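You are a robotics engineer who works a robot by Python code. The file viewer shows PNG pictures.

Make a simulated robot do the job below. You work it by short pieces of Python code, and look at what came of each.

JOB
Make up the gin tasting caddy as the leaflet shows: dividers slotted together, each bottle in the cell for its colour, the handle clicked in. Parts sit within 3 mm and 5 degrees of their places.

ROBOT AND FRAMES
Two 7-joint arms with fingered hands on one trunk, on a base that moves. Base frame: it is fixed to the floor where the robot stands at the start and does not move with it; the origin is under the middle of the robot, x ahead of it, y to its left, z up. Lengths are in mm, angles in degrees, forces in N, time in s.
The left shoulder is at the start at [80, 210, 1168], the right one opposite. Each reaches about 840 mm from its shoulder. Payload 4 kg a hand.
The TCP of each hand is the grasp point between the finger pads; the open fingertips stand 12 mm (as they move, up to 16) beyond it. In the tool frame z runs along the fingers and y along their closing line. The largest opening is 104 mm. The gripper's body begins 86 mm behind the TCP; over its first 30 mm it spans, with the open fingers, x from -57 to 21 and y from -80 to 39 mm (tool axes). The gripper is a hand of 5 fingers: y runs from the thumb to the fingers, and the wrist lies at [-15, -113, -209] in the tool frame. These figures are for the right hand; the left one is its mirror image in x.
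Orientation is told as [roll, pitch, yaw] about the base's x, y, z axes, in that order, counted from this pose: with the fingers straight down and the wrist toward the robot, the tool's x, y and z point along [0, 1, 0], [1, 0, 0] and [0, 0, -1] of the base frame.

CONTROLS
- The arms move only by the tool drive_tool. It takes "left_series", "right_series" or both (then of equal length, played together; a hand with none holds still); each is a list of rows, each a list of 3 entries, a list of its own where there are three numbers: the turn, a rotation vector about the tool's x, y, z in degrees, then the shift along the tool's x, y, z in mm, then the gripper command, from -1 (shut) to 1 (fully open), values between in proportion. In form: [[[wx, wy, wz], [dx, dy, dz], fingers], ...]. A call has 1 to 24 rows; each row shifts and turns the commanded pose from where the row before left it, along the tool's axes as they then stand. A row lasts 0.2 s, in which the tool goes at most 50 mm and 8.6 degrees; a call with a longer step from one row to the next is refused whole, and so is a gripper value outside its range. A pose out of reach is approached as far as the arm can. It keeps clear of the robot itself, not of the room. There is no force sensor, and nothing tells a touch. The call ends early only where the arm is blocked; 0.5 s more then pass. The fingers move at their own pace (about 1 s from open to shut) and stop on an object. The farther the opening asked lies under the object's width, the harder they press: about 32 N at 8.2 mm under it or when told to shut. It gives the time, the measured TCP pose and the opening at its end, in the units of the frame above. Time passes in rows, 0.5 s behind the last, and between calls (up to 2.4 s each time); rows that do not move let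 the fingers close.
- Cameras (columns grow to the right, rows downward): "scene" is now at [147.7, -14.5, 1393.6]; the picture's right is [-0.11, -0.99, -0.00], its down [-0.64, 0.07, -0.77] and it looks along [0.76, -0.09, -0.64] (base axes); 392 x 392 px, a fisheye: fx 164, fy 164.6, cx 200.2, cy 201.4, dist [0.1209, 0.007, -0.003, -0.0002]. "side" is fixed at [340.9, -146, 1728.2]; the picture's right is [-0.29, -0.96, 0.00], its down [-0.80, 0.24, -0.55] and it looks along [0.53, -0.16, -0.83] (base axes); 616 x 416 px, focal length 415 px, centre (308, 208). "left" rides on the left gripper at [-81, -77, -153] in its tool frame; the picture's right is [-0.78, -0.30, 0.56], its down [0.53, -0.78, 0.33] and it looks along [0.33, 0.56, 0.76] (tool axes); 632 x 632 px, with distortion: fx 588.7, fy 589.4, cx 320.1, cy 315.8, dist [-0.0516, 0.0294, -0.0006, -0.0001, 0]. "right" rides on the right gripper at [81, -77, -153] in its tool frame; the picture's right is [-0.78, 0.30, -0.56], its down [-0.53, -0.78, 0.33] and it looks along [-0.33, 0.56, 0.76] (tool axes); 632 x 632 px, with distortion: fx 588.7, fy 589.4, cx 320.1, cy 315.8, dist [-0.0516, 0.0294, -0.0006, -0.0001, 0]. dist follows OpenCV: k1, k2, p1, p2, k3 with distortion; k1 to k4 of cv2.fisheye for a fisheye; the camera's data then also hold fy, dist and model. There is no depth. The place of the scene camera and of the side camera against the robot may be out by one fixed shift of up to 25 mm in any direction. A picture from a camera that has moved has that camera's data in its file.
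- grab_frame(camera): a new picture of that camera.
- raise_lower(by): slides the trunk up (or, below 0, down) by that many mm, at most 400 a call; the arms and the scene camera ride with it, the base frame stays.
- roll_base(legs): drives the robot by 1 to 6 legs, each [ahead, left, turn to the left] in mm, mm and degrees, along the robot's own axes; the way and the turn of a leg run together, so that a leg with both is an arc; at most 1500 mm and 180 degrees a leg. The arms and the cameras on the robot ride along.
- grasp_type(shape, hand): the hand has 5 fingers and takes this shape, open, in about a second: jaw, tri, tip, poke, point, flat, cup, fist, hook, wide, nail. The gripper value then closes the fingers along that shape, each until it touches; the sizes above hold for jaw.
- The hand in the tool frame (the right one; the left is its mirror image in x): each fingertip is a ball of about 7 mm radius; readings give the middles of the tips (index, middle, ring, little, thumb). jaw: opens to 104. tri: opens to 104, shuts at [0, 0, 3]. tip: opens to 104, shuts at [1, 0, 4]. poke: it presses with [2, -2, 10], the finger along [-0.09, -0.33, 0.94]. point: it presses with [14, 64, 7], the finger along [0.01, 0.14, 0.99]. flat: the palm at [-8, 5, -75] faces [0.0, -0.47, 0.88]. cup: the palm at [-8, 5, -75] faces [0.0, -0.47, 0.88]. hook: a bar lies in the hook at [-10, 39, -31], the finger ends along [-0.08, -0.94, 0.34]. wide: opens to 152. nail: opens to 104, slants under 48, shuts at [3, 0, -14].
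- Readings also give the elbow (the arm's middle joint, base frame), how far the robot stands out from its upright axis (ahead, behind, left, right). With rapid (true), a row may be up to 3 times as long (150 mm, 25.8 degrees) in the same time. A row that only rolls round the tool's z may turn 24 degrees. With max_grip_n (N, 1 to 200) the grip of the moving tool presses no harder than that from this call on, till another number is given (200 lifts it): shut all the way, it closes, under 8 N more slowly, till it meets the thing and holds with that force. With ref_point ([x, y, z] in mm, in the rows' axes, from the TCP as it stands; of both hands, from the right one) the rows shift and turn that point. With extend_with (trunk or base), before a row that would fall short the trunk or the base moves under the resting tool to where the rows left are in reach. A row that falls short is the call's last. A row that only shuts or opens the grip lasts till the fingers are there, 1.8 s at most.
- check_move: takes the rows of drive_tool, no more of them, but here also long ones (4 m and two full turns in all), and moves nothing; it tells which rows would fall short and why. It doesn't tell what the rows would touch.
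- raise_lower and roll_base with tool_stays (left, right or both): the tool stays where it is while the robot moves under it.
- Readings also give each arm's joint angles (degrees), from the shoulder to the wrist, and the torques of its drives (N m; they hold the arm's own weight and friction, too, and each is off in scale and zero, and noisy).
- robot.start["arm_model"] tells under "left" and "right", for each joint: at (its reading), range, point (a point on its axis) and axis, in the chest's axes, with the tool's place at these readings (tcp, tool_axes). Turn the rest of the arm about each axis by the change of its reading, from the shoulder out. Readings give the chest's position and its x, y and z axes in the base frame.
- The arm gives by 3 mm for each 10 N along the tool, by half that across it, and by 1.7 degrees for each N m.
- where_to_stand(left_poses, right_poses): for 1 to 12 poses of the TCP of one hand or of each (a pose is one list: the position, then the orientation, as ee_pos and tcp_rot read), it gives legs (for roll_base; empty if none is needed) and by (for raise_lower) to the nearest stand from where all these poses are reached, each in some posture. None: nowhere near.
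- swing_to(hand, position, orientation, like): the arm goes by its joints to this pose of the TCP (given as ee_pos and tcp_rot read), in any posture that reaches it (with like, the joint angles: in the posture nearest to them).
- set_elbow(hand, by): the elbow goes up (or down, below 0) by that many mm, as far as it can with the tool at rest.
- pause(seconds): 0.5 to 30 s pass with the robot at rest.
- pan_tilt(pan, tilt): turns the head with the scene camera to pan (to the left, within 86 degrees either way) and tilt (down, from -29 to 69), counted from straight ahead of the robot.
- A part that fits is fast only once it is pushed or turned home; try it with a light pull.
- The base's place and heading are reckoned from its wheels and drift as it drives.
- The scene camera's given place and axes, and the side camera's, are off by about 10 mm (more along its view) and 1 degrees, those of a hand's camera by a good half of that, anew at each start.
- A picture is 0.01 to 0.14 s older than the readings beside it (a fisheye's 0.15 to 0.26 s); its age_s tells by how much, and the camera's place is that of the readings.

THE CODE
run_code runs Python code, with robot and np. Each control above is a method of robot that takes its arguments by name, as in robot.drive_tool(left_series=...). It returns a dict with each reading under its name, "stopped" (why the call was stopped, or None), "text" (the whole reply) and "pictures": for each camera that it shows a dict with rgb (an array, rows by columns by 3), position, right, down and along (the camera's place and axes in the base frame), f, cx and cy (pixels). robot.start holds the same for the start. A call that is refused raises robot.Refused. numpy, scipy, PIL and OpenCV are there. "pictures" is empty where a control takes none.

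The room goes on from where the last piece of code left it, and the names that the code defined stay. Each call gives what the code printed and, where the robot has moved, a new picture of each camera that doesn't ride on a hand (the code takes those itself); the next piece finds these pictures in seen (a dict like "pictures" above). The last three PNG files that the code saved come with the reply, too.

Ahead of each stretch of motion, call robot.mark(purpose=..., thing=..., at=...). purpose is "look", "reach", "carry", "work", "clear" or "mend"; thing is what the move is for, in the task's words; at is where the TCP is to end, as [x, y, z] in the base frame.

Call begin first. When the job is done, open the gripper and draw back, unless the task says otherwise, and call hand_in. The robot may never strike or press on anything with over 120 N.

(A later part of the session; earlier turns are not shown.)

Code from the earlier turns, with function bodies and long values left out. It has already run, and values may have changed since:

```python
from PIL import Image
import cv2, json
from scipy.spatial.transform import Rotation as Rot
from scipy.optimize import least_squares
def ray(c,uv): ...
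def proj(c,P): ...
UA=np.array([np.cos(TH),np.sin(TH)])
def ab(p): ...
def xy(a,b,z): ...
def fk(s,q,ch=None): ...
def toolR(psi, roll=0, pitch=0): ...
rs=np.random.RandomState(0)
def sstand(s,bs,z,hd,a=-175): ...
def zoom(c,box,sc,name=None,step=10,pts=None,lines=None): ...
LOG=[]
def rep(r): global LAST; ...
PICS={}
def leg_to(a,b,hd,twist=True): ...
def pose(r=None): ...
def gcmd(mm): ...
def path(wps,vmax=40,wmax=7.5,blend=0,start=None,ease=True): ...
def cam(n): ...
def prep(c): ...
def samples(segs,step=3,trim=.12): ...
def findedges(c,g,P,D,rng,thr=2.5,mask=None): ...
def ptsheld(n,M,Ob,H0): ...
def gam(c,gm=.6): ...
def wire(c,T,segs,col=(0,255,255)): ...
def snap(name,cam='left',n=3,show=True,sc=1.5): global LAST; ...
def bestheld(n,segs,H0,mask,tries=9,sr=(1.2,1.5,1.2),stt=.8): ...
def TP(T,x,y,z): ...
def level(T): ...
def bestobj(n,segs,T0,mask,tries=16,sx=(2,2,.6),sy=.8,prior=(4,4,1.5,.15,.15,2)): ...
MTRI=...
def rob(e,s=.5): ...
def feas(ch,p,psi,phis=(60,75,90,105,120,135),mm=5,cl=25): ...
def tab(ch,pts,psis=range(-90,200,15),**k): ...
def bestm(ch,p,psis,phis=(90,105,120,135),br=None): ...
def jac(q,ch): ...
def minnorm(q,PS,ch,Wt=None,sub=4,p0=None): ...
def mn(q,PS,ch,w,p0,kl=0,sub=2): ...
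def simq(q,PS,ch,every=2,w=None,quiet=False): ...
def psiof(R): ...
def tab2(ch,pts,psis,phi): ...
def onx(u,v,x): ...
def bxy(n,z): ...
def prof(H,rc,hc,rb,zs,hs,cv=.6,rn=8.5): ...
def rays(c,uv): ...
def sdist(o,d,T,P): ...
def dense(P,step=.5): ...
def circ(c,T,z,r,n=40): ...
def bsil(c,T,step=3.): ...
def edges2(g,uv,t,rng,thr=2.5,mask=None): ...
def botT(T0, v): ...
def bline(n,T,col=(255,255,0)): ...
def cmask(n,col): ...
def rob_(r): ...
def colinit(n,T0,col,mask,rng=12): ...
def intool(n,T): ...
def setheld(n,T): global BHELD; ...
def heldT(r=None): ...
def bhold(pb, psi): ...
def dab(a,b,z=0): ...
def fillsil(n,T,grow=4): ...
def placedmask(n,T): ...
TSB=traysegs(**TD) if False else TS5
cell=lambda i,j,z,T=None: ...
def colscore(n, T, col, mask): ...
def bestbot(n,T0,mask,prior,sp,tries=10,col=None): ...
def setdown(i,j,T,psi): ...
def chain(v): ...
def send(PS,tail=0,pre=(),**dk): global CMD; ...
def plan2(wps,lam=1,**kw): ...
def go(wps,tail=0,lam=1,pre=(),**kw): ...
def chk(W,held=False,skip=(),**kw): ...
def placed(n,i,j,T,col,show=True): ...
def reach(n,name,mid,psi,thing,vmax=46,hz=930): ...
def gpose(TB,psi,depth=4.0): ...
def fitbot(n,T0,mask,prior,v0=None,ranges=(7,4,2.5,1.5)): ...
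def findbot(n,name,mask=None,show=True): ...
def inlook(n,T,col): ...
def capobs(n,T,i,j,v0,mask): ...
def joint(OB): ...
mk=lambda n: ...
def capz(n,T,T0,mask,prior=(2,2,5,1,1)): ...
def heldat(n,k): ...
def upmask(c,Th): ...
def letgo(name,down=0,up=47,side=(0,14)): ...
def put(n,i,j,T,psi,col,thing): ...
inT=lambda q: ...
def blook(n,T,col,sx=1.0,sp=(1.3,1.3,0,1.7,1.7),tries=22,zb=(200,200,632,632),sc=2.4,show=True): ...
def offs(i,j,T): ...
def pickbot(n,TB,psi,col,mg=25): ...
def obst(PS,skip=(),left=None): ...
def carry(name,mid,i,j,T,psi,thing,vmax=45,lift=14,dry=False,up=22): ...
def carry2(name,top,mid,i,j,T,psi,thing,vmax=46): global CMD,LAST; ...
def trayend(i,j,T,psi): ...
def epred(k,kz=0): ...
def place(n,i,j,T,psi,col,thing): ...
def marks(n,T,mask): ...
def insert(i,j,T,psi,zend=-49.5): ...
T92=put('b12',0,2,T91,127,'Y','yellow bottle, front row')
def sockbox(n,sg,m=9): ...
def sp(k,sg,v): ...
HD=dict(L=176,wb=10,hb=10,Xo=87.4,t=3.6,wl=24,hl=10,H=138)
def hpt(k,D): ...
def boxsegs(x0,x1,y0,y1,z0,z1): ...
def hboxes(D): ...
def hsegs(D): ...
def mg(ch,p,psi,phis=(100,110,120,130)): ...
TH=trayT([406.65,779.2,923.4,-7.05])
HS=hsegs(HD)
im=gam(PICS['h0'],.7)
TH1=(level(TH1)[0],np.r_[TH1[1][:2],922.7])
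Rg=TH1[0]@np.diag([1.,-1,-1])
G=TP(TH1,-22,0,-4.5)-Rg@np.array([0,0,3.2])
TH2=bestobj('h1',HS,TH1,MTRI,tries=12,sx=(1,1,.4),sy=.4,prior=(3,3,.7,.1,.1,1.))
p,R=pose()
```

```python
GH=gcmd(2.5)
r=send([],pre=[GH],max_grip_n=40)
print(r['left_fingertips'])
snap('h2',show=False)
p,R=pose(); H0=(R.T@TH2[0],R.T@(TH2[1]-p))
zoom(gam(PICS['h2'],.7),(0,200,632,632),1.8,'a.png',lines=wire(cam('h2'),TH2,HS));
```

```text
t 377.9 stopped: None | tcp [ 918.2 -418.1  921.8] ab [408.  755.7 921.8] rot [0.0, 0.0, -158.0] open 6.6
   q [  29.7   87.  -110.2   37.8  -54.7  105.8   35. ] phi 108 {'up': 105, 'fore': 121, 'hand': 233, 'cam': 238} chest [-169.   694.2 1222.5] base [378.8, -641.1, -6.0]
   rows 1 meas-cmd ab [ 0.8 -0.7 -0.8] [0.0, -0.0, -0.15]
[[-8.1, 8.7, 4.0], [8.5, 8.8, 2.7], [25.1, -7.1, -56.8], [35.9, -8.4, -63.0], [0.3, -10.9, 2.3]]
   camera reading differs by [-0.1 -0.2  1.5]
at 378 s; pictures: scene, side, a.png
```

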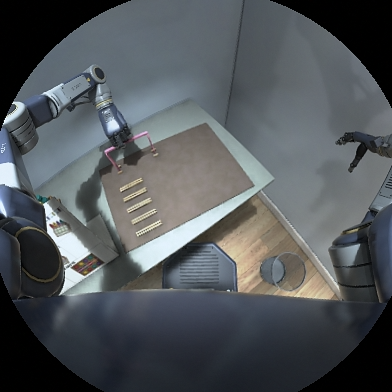

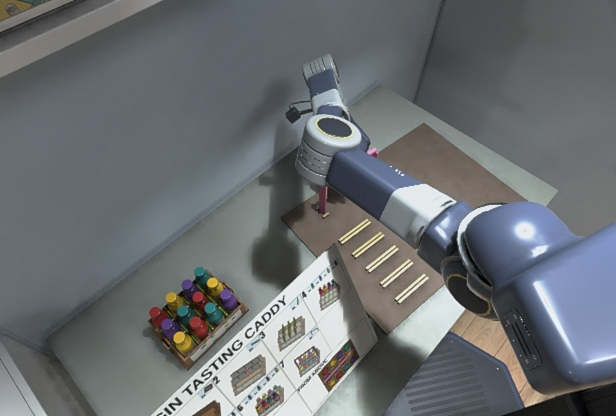

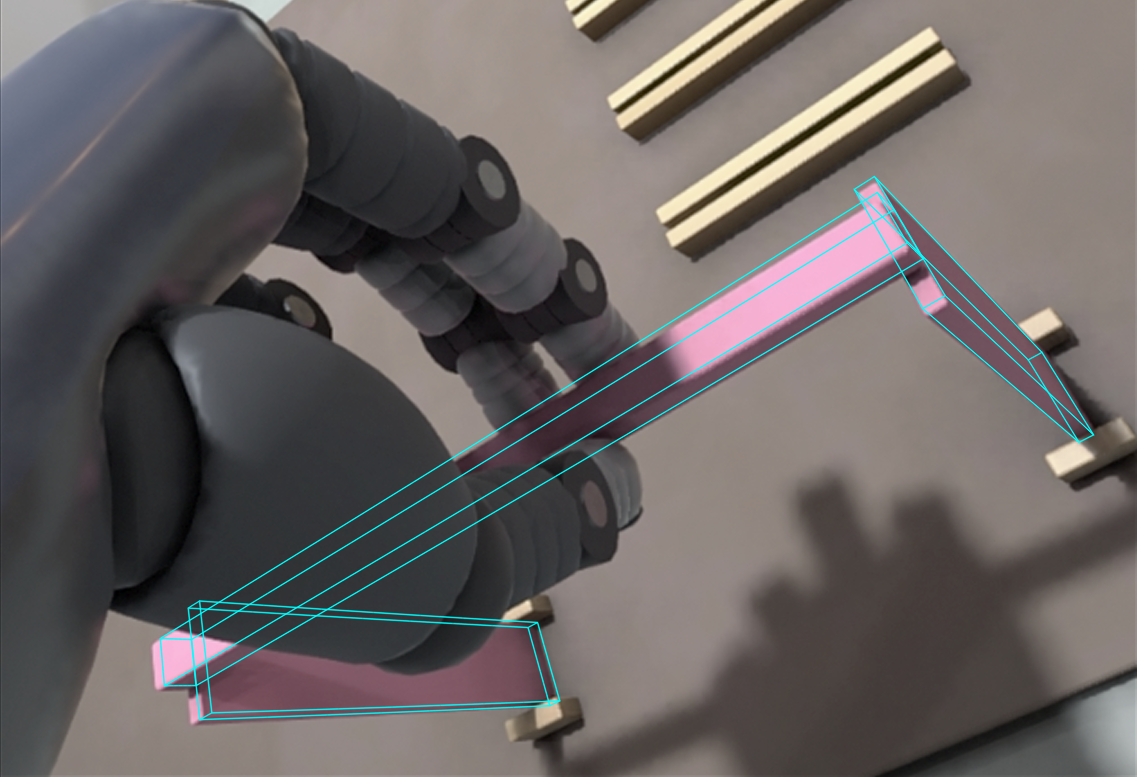

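```python
m=np.zeros((632,632),np.uint8)
pts=np.array([(0,0),(270,0),(305,100),(360,130),(480,130),(525,170),(560,235),(605,250),(650,335),(455,455),(470,470),(600,435),(640,450),(650,520),(615,570),(510,610),(470,670),(380,680),(105,615),(50,777),(0,777)])/1.8+[0,200]
cv2.fillPoly(m,[np.round(pts).astype(np.int32)],1); MHH=cv2.dilate(m,np.ones((5,5),np.uint8))>0
HH2=bestheld('h2',HS,H0,MHH,sr=(.5,.5,.5),stt=.7)
print(HH2[1],Rot.from_matrix(HH2[0]@np.diag([1.,-1,-1])).as_rotvec(degrees=True))
p,R=pose(PICS['h2']['read']); Tn=(R@HH2[0],p+R@HH2[1])
im=gam(PICS['h2'],.7)
zoom(im,(60,500,340,632),4,'a.png',lines=wire(cam('h2'),Tn,HS));
zoom(im,(450,280,632,480),5,'b.png',lines=wire(cam('h2'),Tn,HS));
q=np.array(LAST['left_joint angles'])
for bs,hd,a0 in [(310,-45,-165),(330,-45,-165),(350,-45,-165),(330,-35,-170),(380,-35,-170),(300,-35,-170)]:
    ch=sstand('left',bs,1340,hd,a0); p1,R1=fk('left',q,ch)[:2]
    Rt=T92[0]@np.diag([1.,-1,-1]); Gt=TP(T92,-22,0,135.5-10)
    W=[(xy(425,470,1041),toolR(175),GH),(Gt+[0,0,80],Rt,GH),(Gt+[0,0,0],Rt,GH),(Gt+[0,0,-35],Rt,GH)]
    PS=path(W,start=(p1,R1)); qq,w=simq(q,PS,ch,quiet=True)
    print(bs,hd,'centre',ab(ch[0]),'tcp after',ab(p1),round(psiof(R1)),np.round(qq),w)
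```

```text
[307, 307, 307, 306, 306, 306, 305, 299, 271] held: t [23.1 -1.  -1.7] yaw,pitch,roll [-179.8    0.6 -179.8] n 444 med 0.27 sd [0.03, 0.04, 0.1, 0.04, 0.02, 0.02]
[23.1 -1.  -1.7] [-0.6 -0.2  0.2]
310 -45 centre [-165.   404.4 1340. ] tcp after [ 393.8  563.9 1041.5] 163 [  70.   78. -120.   46.  -63.   95.   20.] {'m': 10, 'up': 181, 'fore': 169, 'hand': 123, 'cam': 202, 'dq': 6, 'j4': 40}
330 -45 centre [-165.   424.4 1340. ] tcp after [ 393.8  583.9 1041.5] 163 [  72.   79. -121.   45.  -64.   96.   17.] {'m': 10, 'up': 181, 'fore': 168, 'hand': 126, 'cam': 202, 'dq': 7, 'j4': 41}
350 -45 centre [-165.   444.4 1340. ] tcp after [ 393.8  603.9 1041.5] 163 [  74.   79. -121.   44.  -65.   96.   15.] {'m': 10, 'up': 181, 'fore': 167, 'hand': 131, 'cam': 202, 'dq': 7, 'j4': 41}
330 -35 centre [-170.   458.5 1340. ] tcp after [ 408.1  518.5 1041.5] 173 [  57.   77. -119.   35.  -65.   99.   13.] {'m': 8, 'up': 169, 'fore': 157, 'hand': 131, 'cam': 202, 'dq': 6, 'j4': 35}
380 -35 centre [-170.   508.5 1340. ] tcp after [ 408.1  568.5 1041.5] 173 [  60.   76. -120.   31.  -67.  100.    6.] {'m': 7, 'up': 167, 'fore': 154, 'hand': 131, 'cam': 202, 'dq': 6, 'j4': 31}
300 -35 centre [-170.   428.5 1340. ] tcp after [ 408.1  488.5 1041.5] 173 [  54.   77. -118.   36.  -64.   98.   16.] {'m': 8, 'up': 169, 'fore': 159, 'hand': 131, 'cam': 202, 'dq': 6, 'j4': 34}
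at 378 s; pictures: a.png, b.png
```

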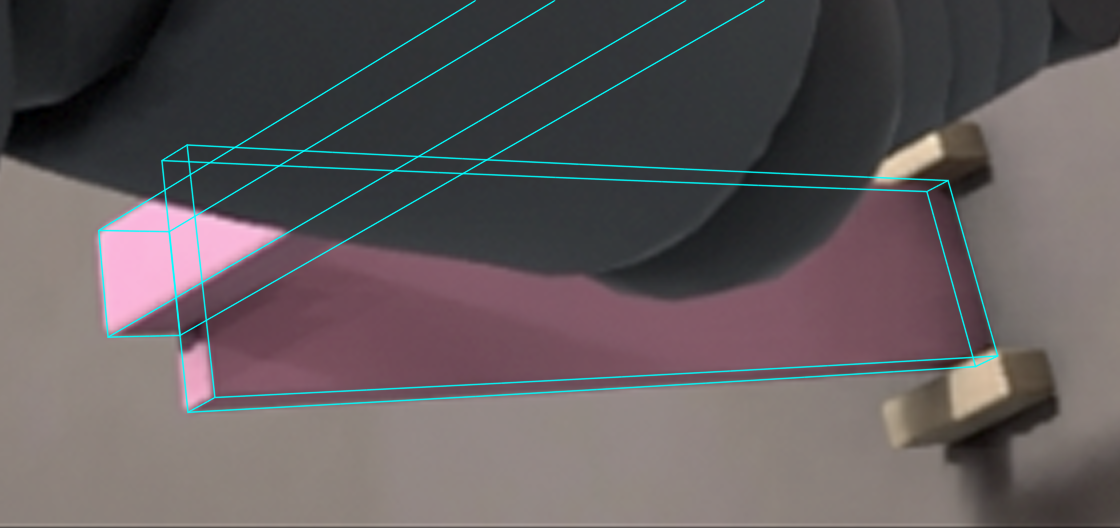

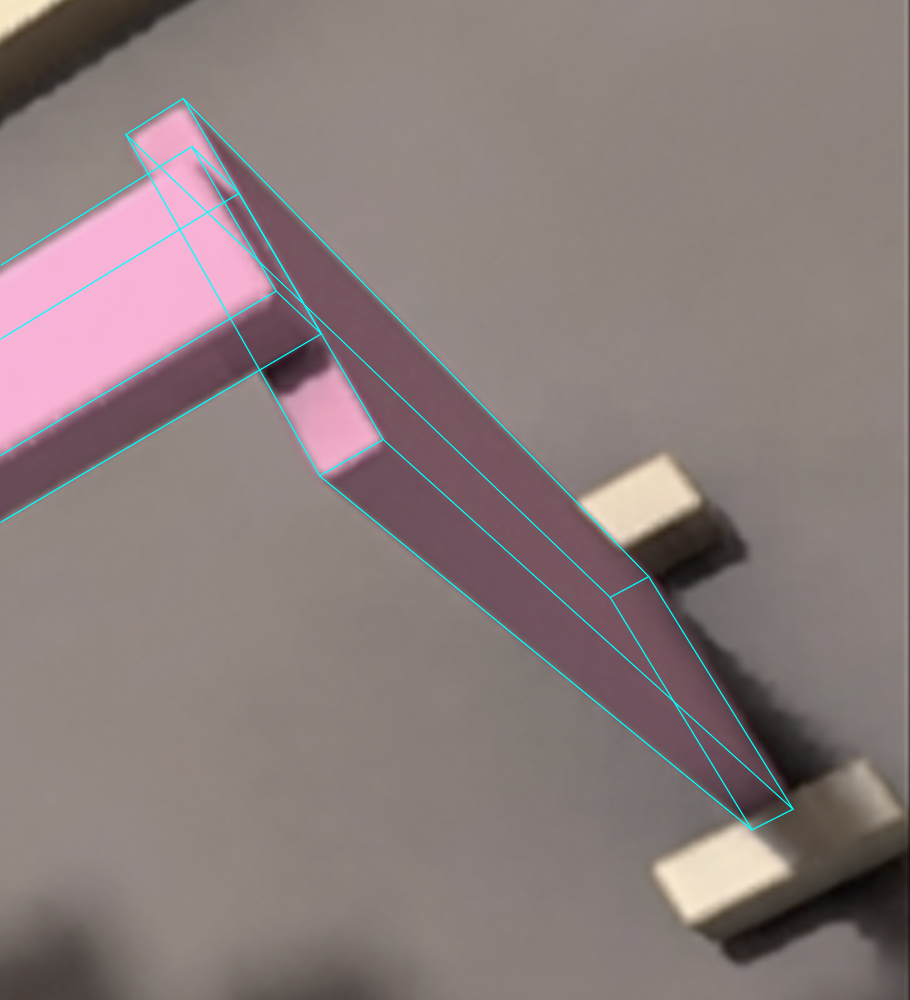

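```python
seenb=[]
for r_ in LOG:
    b_=r_['robot x, y, heading']
    if not seenb or np.abs(np.array(b_)-seenb[-1]).max()>8:
        seenb.append(np.array(b_)); print(r_['clock'],b_,ab([b_[0],b_[1],0]),'hd',round(b_[2]-29,1),'chest z',r_['chest position'][2])
print(ab([0,0,0]))
s2=seen['scene']
Image.fromarray(s2['rgb']).resize((980,980),Image.BICUBIC).save('a.png')
k0=robot.start['pictures']
Image.fromarray(k0['side']['rgb']).resize((1232,832),Image.BICUBIC).save('b.png')
Image.fromarray(k0['scene']['rgb']).resize((980,980),Image.BICUBIC).save('c.png')
```

```text
4.0 [1.3, 1.8, 0.0] [-190.4  -56.1    0. ] hd -29.0 chest z 1343.2
15.2 [117.4, -198.0, -16.6] [-185.7  174.9    0. ] hd -45.6 chest z 1342.5
18.6 [271.4, -443.2, -16.4] [-169.9  464.     0. ] hd -45.4 chest z 1343.6
145.6 [378.8, -641.1, -6.0] [-171.9  689.2    0. ] hd -35.0 chest z 1219.7
[-192.4  -55.2    0. ]
at 378 s; pictures: a.png, b.png, c.png
```

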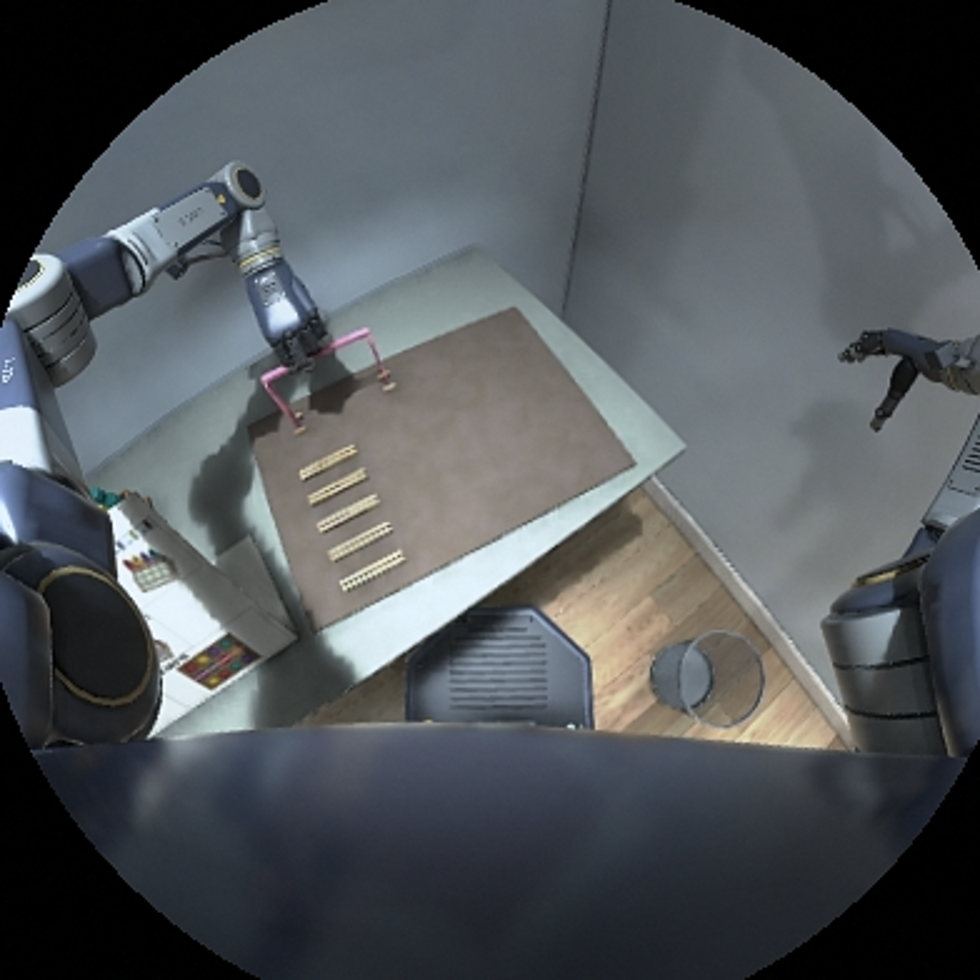

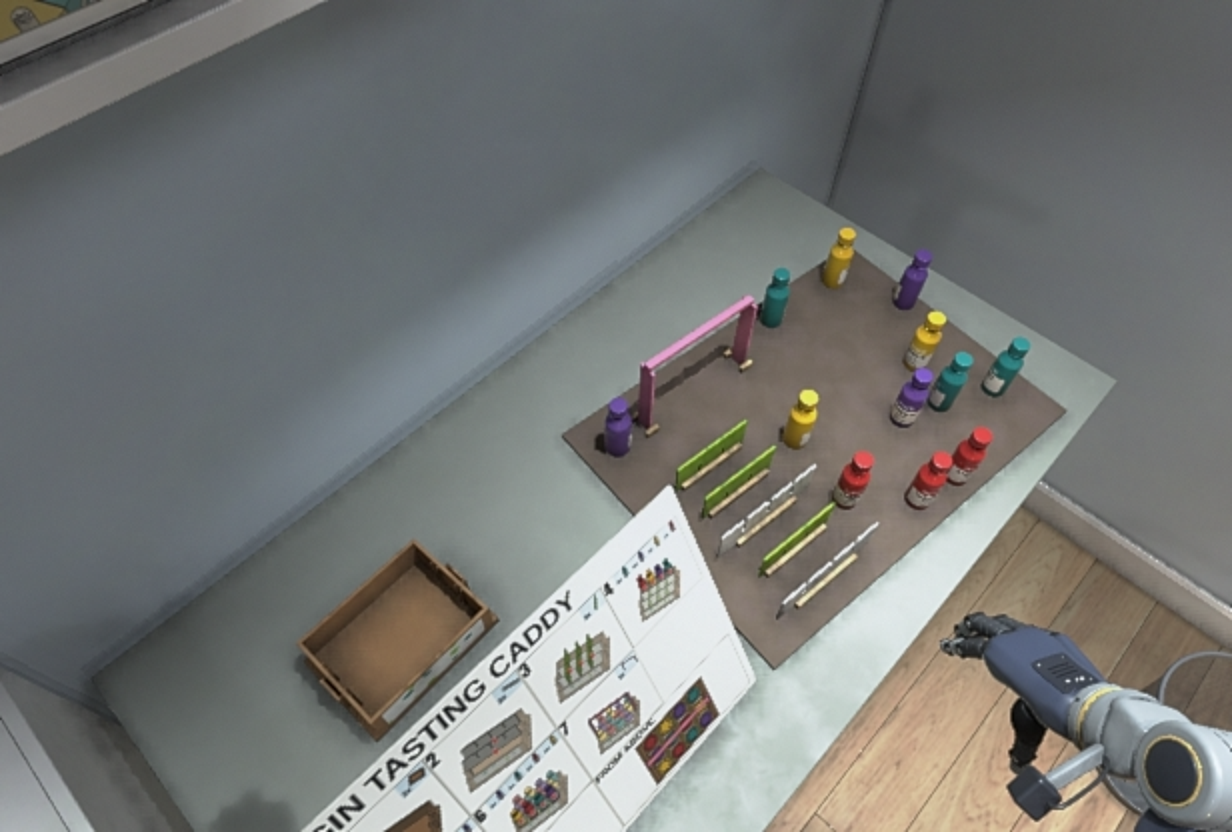

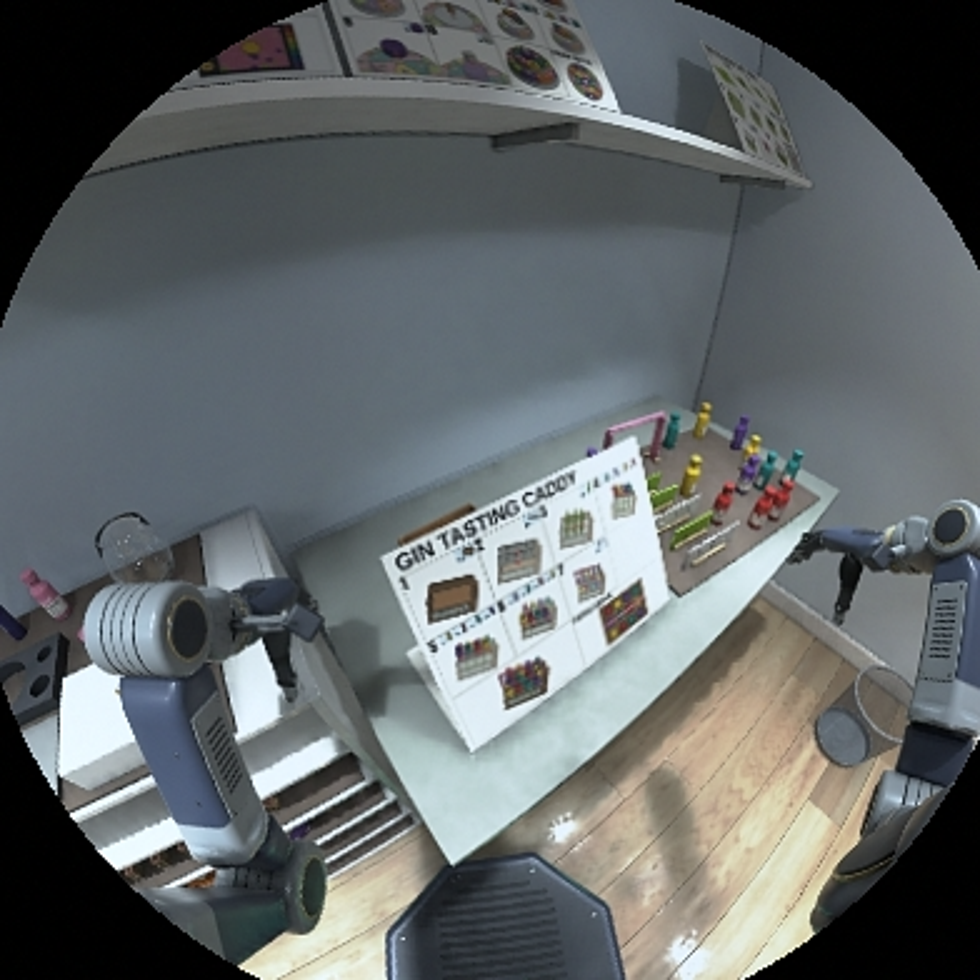

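```python
def onwall(c,uv,a=650):
    o=np.array(c['position']); d=np.ravel(ray(c,uv)); t=(a-ab(o)[0])/(d[:2]@UA); return ab(o+t*d)
for uv in [(200,150),(497,148),(495,135),(722,183),(90,175)]:
    print(uv,onwall(k0['scene'],np.array(uv)/2.5))
ch=sstand('left',330,1340,-45,-168); p1,R1,pts_,_=fk('left',q,ch); print([ab(x) for x in pts_], ab(ch[0]))
print(leg_to(-170,420,-45))
```

```text
Traceback (most recent call last):
  File "code222", line 4, in <module>
    print(uv,onwall(k0['scene'],np.array(uv)/2.5))
             ~~~~~~^^^^^^^^^^^^^^^^^^^^^^^^^^^^^^
  File "code222", line 2, in onwall
    o=np.array(c['position']); d=np.ravel(ray(c,uv)); t=(a-ab(o)[0])/(d[:2]@UA); return ab(o+t*d)
                                                                                           ~^~~~
ValueError: operands could not be broadcast together with shapes (3,) (6,)
at 378 s; pictures: none, as the robot has not moved
```

```python
def onwall(c,uv,a=650):
    o,d=ray(c,uv); o=np.ravel(o); d=np.ravel(d); t=(a-ab(o)[0])/(d[:2]@UA); return ab(o+t*d)
for uv in [(200,150),(497,148),(495,135),(722,183),(90,175)]:
    print(uv,onwall(k0['scene'],np.array(uv)/2.5))
ch=sstand('left',330,1340,-45,-168); p1,R1,pts_,_=fk('left',q,ch); print([ab(x) for x in pts_], ab(ch[0]))
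print(leg_to(-170,420,-45))
```

```text
(200, 150) [ 650.    52.8 1499.4]
(497, 148) [ 650.   534.5 1482.6]
(495, 135) [ 650.   530.3 1504.9]
(722, 183) [ 650. 1343. 1487.]
(90, 175) [ 650.   -92.2 1498.1]
[array([  36.4,  329.9, 1410. ]), array([  36.4,  330. , 1340. ]), array([ 123.1,  353.7, 1335.4]), array([ 330.7,  391. , 1331.4]), array([ 372.3,  475.1, 1302.5]), array([ 494.4,  630.2, 1251.4]), array([ 454.2,  618.2, 1195.3])] [-168.   424.4 1340. ]
[-171.8118746622033, 207.67464591921384, -10.0]
at 378 s; pictures: none, as the robot has not moved
```

```python
robot.mark(purpose='carry',thing='handle',at=[float(x) for x in TP(T92,-22,0,125)])
r=robot.raise_lower(by=118); rep(r)
snap('h3',show=False)
HH3=bestheld('h3',HS,HH2,MHH,sr=(.7,.7,.5),stt=.5)
print(HH3[1],Rot.from_matrix(HH3[0]@np.diag([1.,-1,-1])).as_rotvec(degrees=True))
p,R=pose(PICS['h3']['read']); Tn=(R@HH3[0],p+R@HH3[1])
zoom(gam(PICS['h3'],.7),(0,200,632,632),1.8,'a.png',lines=wire(cam('h3'),Tn,HS));
print('tips',ab(TP(Tn,-85.5,0,-135.5)),ab(TP(Tn,85.5,0,-135.5)))
```

```text
t 379.9 stopped: None | tcp [ 919.2 -418.  1041. ] ab [ 408.9  756.  1041. ] rot [0.0, 0.0, -158.0] open 5.1
   q [  29.6   87.1 -110.8   37.6  -54.2  105.7   34.7] phi 109 {'up': 224, 'fore': 236, 'hand': 242, 'cam': 273} chest [-168.3  694.6 1341.3] base [378.8, -641.1, -6.0]
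   camera reading differs by [-0.2  1.6 -0.8]
[249, 247, 155, 140, 126, 118, 117, 113, 98] held: t [23.1 -1.2 -4.2] yaw,pitch,roll [-177.2   -1.4 -179.4] n 418 med 0.39 sd [0.03, 0.07, 0.16, 0.07, 0.04, 0.03]
[23.1 -1.2 -4.2] [ 1.4 -0.5  2.8]
tips [425.7 693.4 910.2] [396.7 861.9 908.5]
at 380 s; pictures: scene, side, a.png
```

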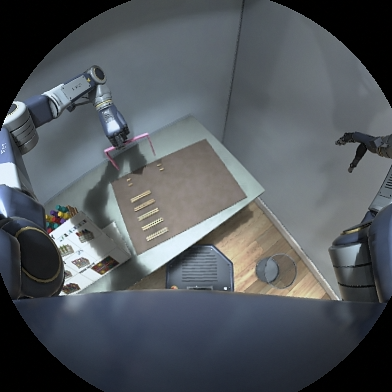

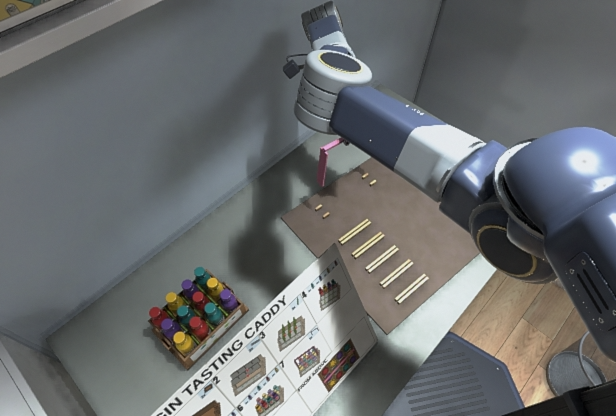

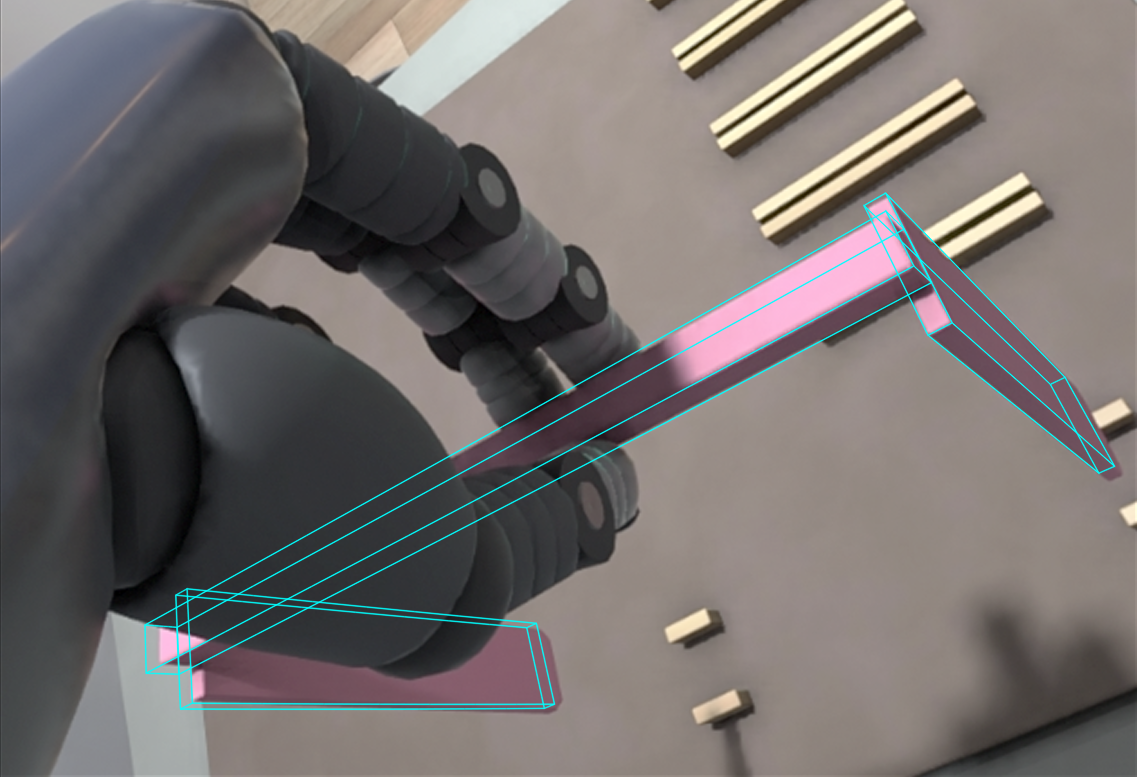

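```python
print(r['left_fingertips'],r['left_opening'])
snap('h3b',show=False)
im=gam(PICS['h3b'],.7)
zoom(im,(60,500,340,632),4,'a.png');
zoom(im,(450,280,632,480),5,'b.png');
zoom(im,(230,340,400,500),6,'c.png');
print(np.abs(PICS['h3b']['rgb'].astype(float)-PICS['h3']['rgb']).mean())
```

```text
[[-9.4, 8.1, 3.8], [9.3, 8.7, 3.8], [25.3, -4.5, -65.3], [37.5, -6.7, -69.5], [0.6, -11.7, 3.0]] 5.1
2.597413608930193
at 380 s; pictures: a.png, b.png, c.png
```

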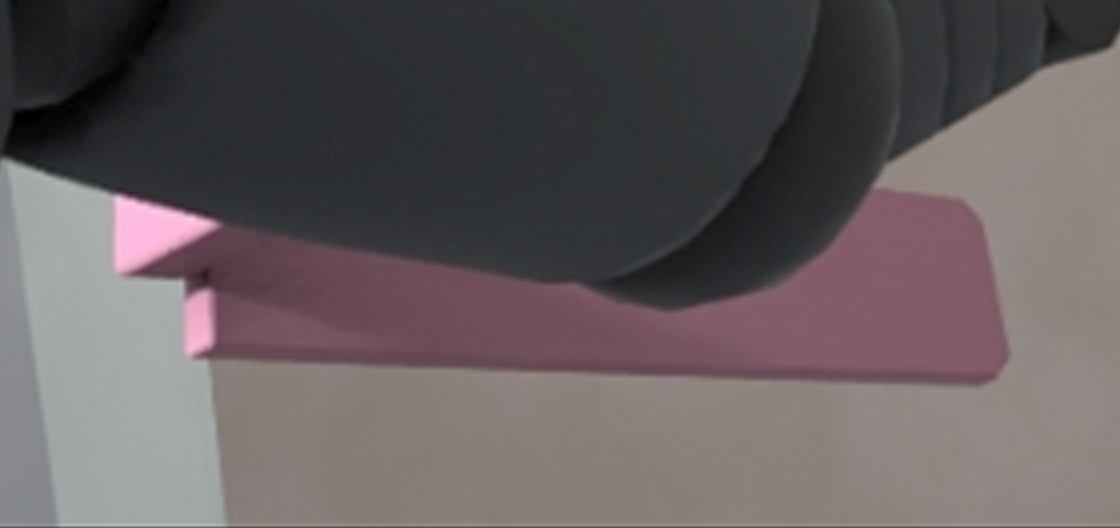

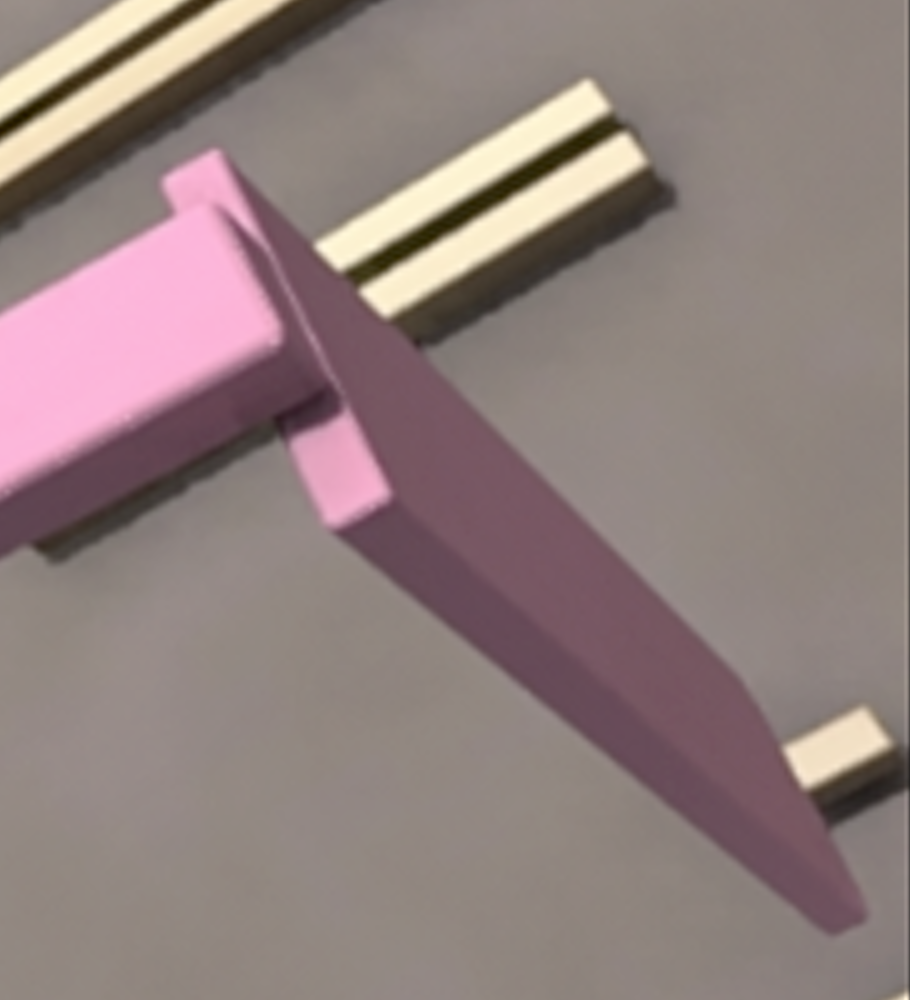

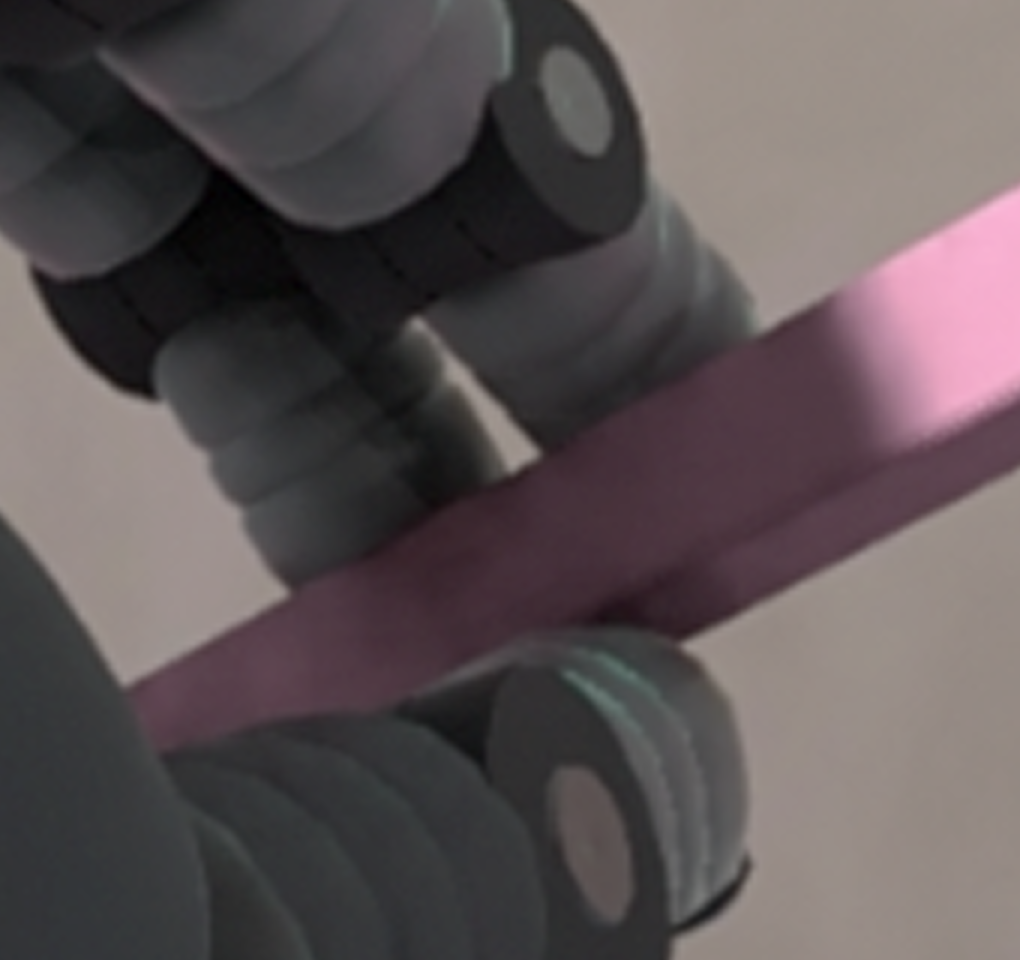

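```python
def zp(box,sc): return lambda x,y:np.array([box[0]+(x+.5)/sc-.5,box[1]+(y+.5)/sc-.5])
zb=zp((450,280),5); za=zp((60,500),4)
MH={'a':(-87.5,-12,-8),'b':(-83.6,-12,-8),'c':(-87.5,12,-8),'d':(-83.6,12,-8),'e':(-87.5,4.95,0),'f':(87.5,4.95,0),'g':(87.5,12,-8),'h':(83.6,12,-8),'i':(-87.5,11,-135),'j':(83.6,12,-133),'k':(83.6,-12,-133)}
Ob={'a':zb(218,149),'b':zb(161,181),'c':zb(392,494),'d':zb(331,530),'e':zb(284,338),'f':za(116,274),'g':za(188,358),'h':za(213,346),'i':zb(868,916),'j':za(995,372),'k':za(960,200)}
Hp=ptsheld('h3b',MH,Ob,HH3)
def hrep(H): print('t',H[1],'rot',Rot.from_matrix(H[0]@np.diag([1.,-1,-1])).as_rotvec(degrees=True),'bar at tips',H[0]@np.array([-23,0,-4.])+H[1])
hrep(Hp)
def heldT(n,H): p,R=pose(PICS[n]['read']); return (R@H[0],p+R@H[1])
Tn=heldT('h3b',Hp); print({k:np.round(proj(cam('h3b'),[TP(Tn,*MH[k])])[0]-Ob[k],1).tolist() for k in Ob})
HH3=bestheld('h3b',HS,Hp,MHH,sr=(.3,.3,.2),stt=.4); hrep(HH3); Tn=heldT('h3b',HH3)
zoom(im,(60,500,340,632),4,'a.png',lines=wire(cam('h3b'),Tn,HS));
zoom(im,(450,280,632,480),5,'b.png',lines=wire(cam('h3b'),Tn,HS));
```

```text
t [23.3  0.4 -0.9] rot [ 3.1 -0.8  3.1] bar at tips [ 0.3 -1.1  2.7]
{'a': [0.0, -0.7], 'b': [-0.4, -0.4], 'c': [0.4, 0.7], 'd': [-0.6, 0.2], 'e': [0.9, 0.3], 'f': [-0.5, 0.4], 'g': [-0.3, -0.4], 'h': [0.0, -0.6], 'i': [-1.1, -0.1], 'j': [1.1, 1.4], 'k': [0.7, -0.8]}
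[324, 324, 323, 323, 323, 323, 322, 322, 298] held: t [23.3  0.2 -0.8] yaw,pitch,roll [-177.    -2.8 -179. ] n 489 med 0.36 sd [0.03, 0.06, 0.15, 0.04, 0.02, 0.03]
t [23.3  0.2 -0.8] rot [ 2.9 -1.   3. ] bar at tips [ 0.3 -1.2  2.8]
at 380 s; pictures: a.png, b.png
```

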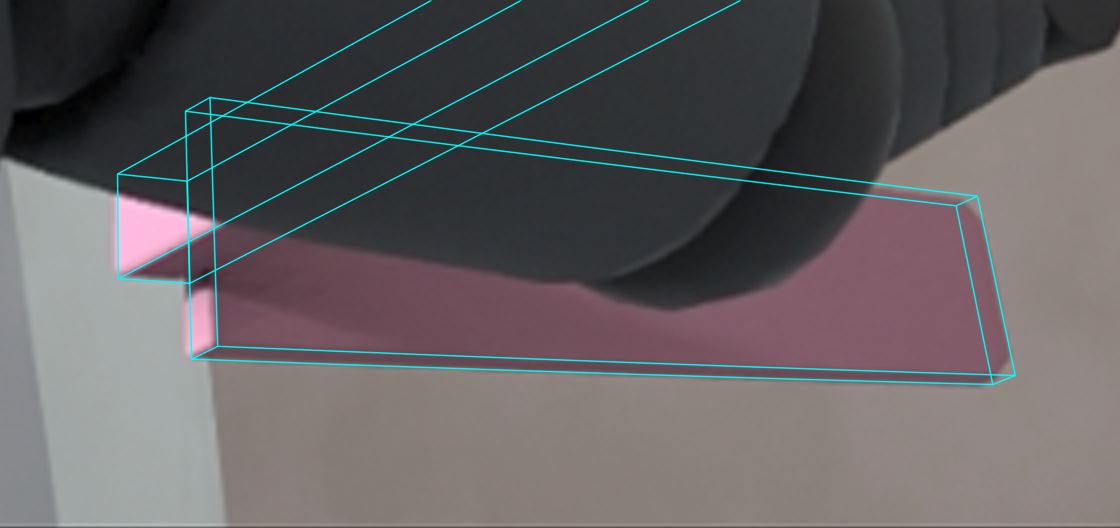

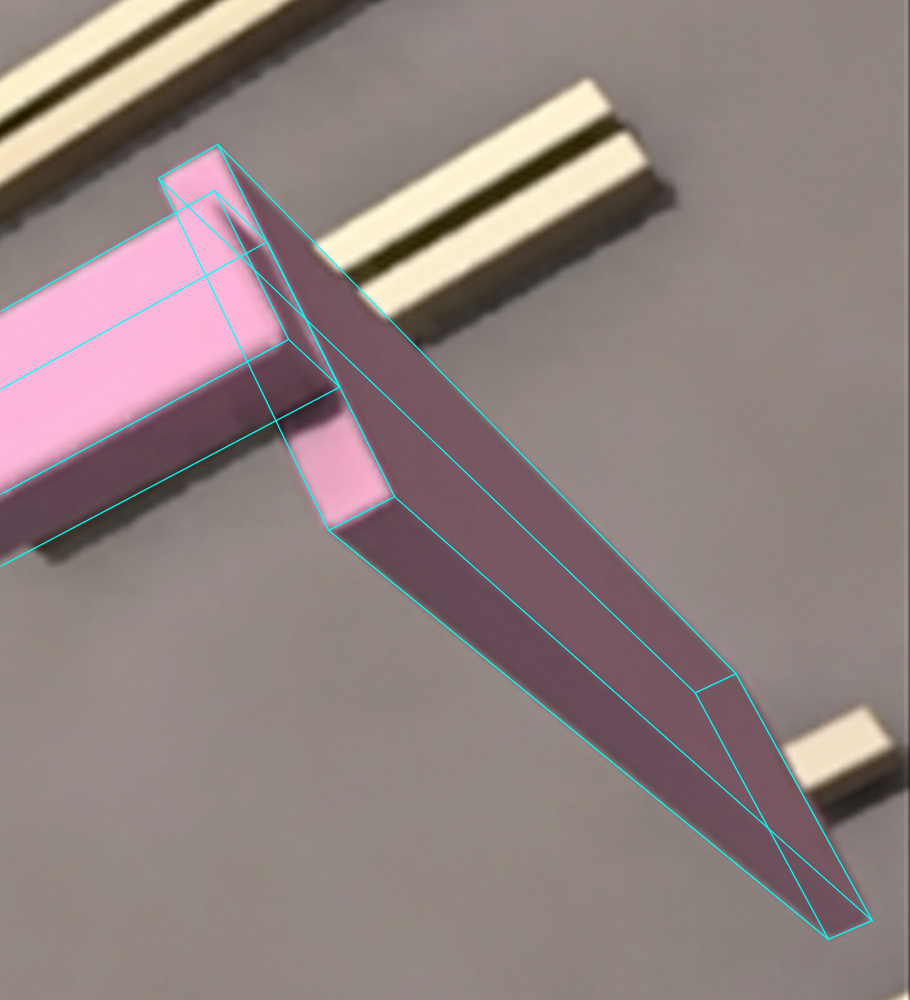

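```python
lg=leg_to(-170,415,-45); print(lg)
r=robot.roll_base(legs=[lg]); rep(r); CMD=pose()
snap('h4',show=False)
HH4=bestheld('h4',HS,HH3,MHH,sr=(.7,.5,.5),stt=.5); hrep(HH4); Tn=heldT('h4',HH4)
zoom(gam(PICS['h4'],.7),(0,0,632,632),1.7,'a.png',lines=wire(cam('h4'),Tn,HS)+wire(cam('h4'),T92,TSB,(255,255,0)));
print('tips',ab(TP(Tn,-85.5,0,-135.5)),ab(TP(Tn,85.5,0,-135.5)),r['left_fingertips'])
```

```text
[-175.02989559415033, 211.50973392590512, -10.0]
t 382.4 stopped: None | tcp [ 815.7 -279.9 1040.5] ab [ 385.4  585.1 1040.5] rot [0.1, 0.1, -168.3] open 5.0
   q [  29.6   87.1 -110.8   37.7  -54.1  105.6   34.8] phi 109 {'up': 224, 'fore': 230, 'hand': 119, 'cam': 230} chest [-172.   419.6 1342.6] base [243.3, -406.6, -16.5]
   camera reading differs by [ 1.8 -0.4 -0.1]
[341, 315, 304, 303, 290, 285, 259, 259, 153] held: t [23.5  0.4  1.4] yaw,pitch,roll [-177.8   -2.9 -178.4] n 455 med 0.19 sd [0.03, 0.05, 0.15, 0.04, 0.02, 0.03]
t [23.5  0.4  1.4] rot [ 2.9 -1.6  2.2] bar at tips [ 0.4 -0.6  4.8]
tips [414.9 526.3 906.1] [357.9 687.5 901.5] [[-9.4, 8.1, 3.8], [9.3, 8.7, 3.8], [25.3, -4.5, -65.3], [37.5, -6.7, -69.5], [-0.4, -12.4, 3.4]]
at 382 s; pictures: scene, side, a.png
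```

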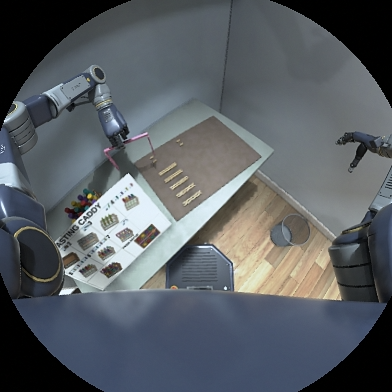

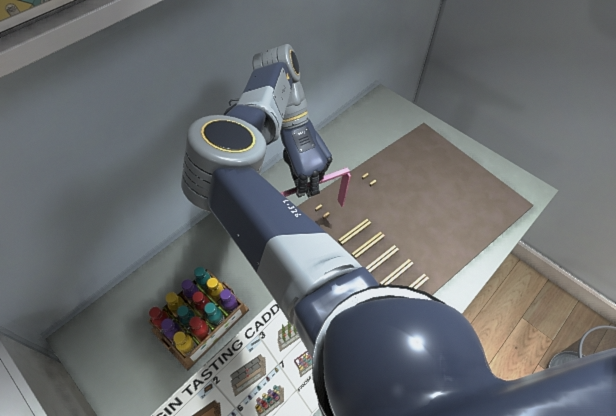

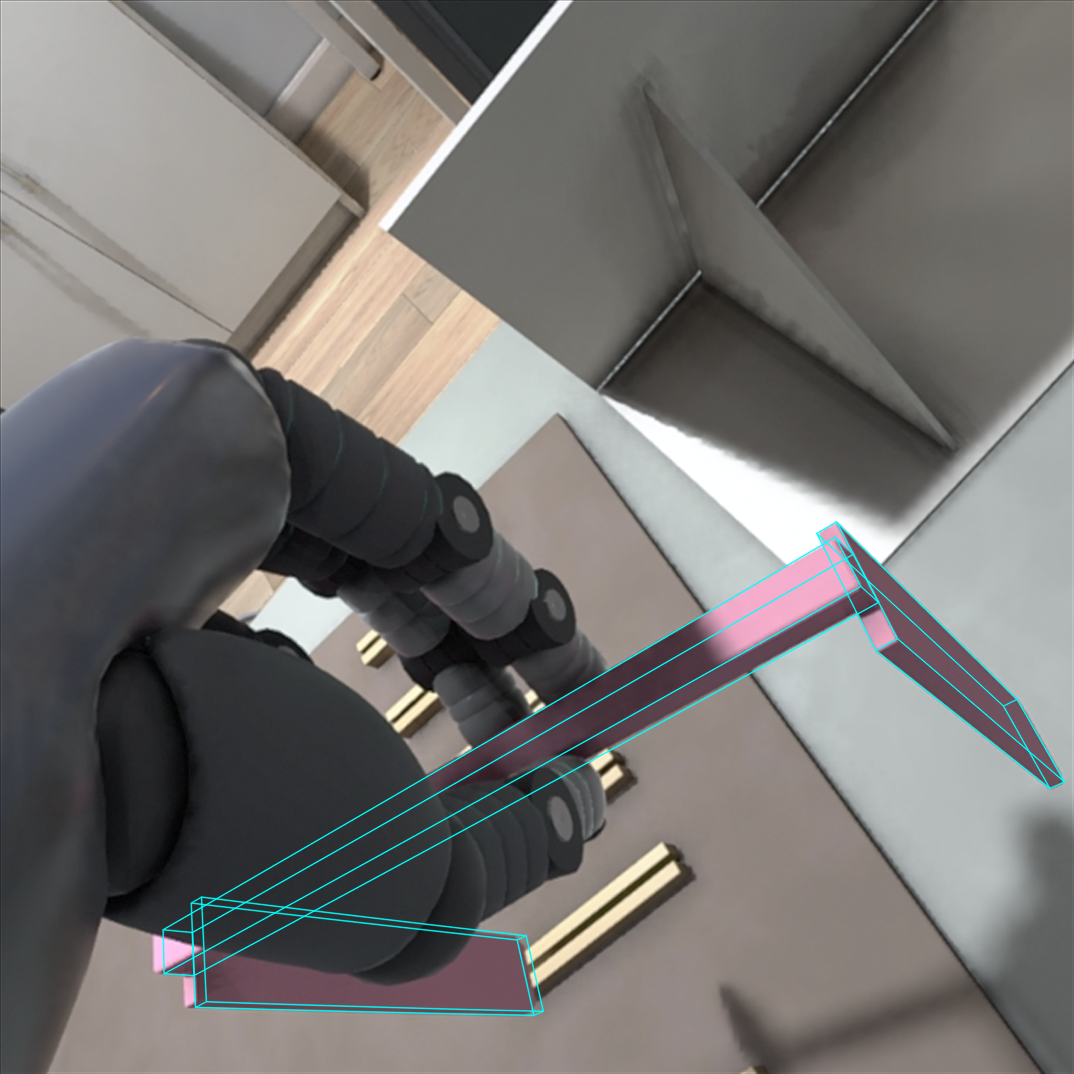

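```python
def hvis(D):
    Xo,Xi,w,wb,H,hb,Lb=D['Xo'],D['Xo']-D['t'],D['wl']/2,D['wb']/2,D['H'],D['hb'],D['L']/2
    S=[(((-Xo,-w,-hb),(-Xo,-w,-H+2)),3),(((-Xi,w,-hb),(-Xi,w,-H+2)),3),(((-Xo,-w+2,-H),(-Xo,w-2,-H)),.8),
       (((-Xo,-w,-hb),(-Xi,-w,-hb)),.7),(((-Xi,-w,-hb),(-Xi,-w+3.5,-hb)),.8),(((-Xo,w,-hb),(-Xi,w,-hb)),.7),(((-Xo,wb+2,-hb),(-Xo,w,-hb)),.8),(((-Xi,wb+2,-hb),(-Xi,w,-hb)),.8),(((-Xo,-w,-hb),(-Xo,-wb-1,-hb)),.8),
       (((-Lb+5,-wb,0),(Lb,-wb,0)),2),(((-Xi,wb,-hb),(Xi,wb,-hb)),2),
       (((Lb,-wb,0),(Lb,wb,0)),.4),(((Lb,wb,0),(Lb,wb,-hb)),.5),(((Xo,wb+2,-hb),(Xo,w,-hb)),.4),(((Xi,wb+2,-hb),(Xi,w,-hb)),.6),
       (((Xo,w,-hb),(Xo,w,-H+2)),3),(((Xi,-w,-100),(Xi,-w,-H+2)),1.5),(((Xo,-w+2,-H),(Xo,w-2,-H)),.8)]
    P=[];Dd=[];I=[]
    for i,(sg,st) in enumerate(S):
        a,b,c=samples([sg],st); P.append(a);Dd.append(b);I.append(c*0+i)
    return np.vstack(P),np.vstack(Dd),np.concatenate(I),[x[0] for x in S]
HV=hvis(HD)
def hfit(n,H0,mask=None,tries=24,sr=(1.,.8,.8),stt=(.5,.8,1.2),V=None,quiet=False):
    mask=MHH if mask is None else mask
    P,D,I,_=V or HV; c=cam(n); g=prep(PICS[n]); p,R=pose(PICS[n]['read']); res=[]
    for t in range(tries):
        v=np.zeros(6) if t==0 else np.r_[rs.randn(3)*np.array(stt),rs.randn(3)*np.array(sr)]
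        def TT(v): return H0[0]@Rot.from_rotvec(np.radians(v[3:])).as_matrix(),H0[1]+v[:3]
        def Wd(v,P): Rl,tl=TT(v); return (P@Rl.T+tl)@R.T+p
        try:
            for rg in ((9,6,4,2.5,1.5) if t%2 else (4,2.5,1.5)):
                m,nn,ok=findedges(c,g,Wd(v,P),D@(R@TT(v)[0]).T,rg,mask=mask)
                s_=least_squares(lambda v:np.r_[rob(((proj(c,Wd(v,P[ok]))-m[ok])*nn[ok]).sum(1),max(.5,rg/3)),v/np.array([3,3,3,5,5,5])],v,max_nfev=15); v=s_.x
        except Exception as e: continue
        m,nn,ok=findedges(c,g,Wd(v,P),D@(R@TT(v)[0]).T,1.5,mask=mask); d=((proj(c,Wd(v,P))-m)*nn).sum(1)
        res.append((np.exp(-.5*(d[ok]/.6)**2).sum(),TT(v),[(i,round(float(np.median(d[ok&(I==i)])),1)) for i in np.unique(I[ok])]))
    res.sort(key=lambda x:-x[0])
    if not quiet: print([round(x[0]) for x in res[:10]],'of',len(P)); hrep(res[0][1])
    hfit.res=res
    return res[0][1]
for n_,H_ in [('h2',HH2),('h3b',HH3),('h4',HH3)]:
    Hn=hfit(n_,H_); print([(int(a),b) for a,b in hfit.res[0][2]])
HH4=Hn; Tn=heldT('h4',HH4); im=gam(PICS['h4'],.7)
zoom(im,(60,500,340,632),4,'a.png',lines=wire(cam('h4'),Tn,HS));
zoom(im,(450,280,632,480),5,'b.png',lines=wire(cam('h4'),Tn,HS));
```

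```text
[239, 239, 239, 239, 239, 239, 239, 239, 239, 239] of 456
t [23.1 -1.  -2.1] rot [-0.4 -0.3  0.2] bar at tips [ 0.1 -1.1  1.8]
[(0, -0.4), (1, 0.1), (2, 0.3), (3, 1.6), (4, 0.4), (5, 1.2), (6, -0.0), (7, 0.7), (8, -0.2), (9, 1.7), (10, -0.2), (11, 0.0), (12, -0.0), (13, -0.3), (14, 0.0), (15, -0.0), (16, -0.5), (17, 0.3)]
[226, 226, 226, 226, 226, 226, 226, 226, 215, 214] of 456
t [23.7  0.9  1.7] rot [ 3.3 -1.2  2.8] bar at tips [ 0.7 -0.4  5.2]
[(0, -0.1), (1, -0.1), (2, 0.2), (3, 0.0), (4, 0.3), (5, 1.4), (6, 0.1), (7, 0.3), (8, 0.2), (9, -0.1), (10, -1.3), (11, 0.8), (12, -0.1), (13, 0.1), (15, 0.1), (16, -0.3), (17, 1.8)]
[221, 221, 221, 221, 221, 220, 220, 220, 220, 220] of 456
t [23.5  0.5  1.6] rot [ 3.1 -1.6  2.2] bar at tips [ 0.5 -0.6  4.9]
[(0, -0.2), (1, 0.1), (2, 0.1), (3, 0.4), (4, 0.5), (5, 1.4), (6, 0.1), (7, -0.2), (8, -0.1), (9, 0.2), (10, -1.3), (11, -0.0), (12, -0.1), (13, -0.0), (15, 0.1), (16, -0.6), (17, 1.0)]
at 382 s; pictures: a.png, b.png
```

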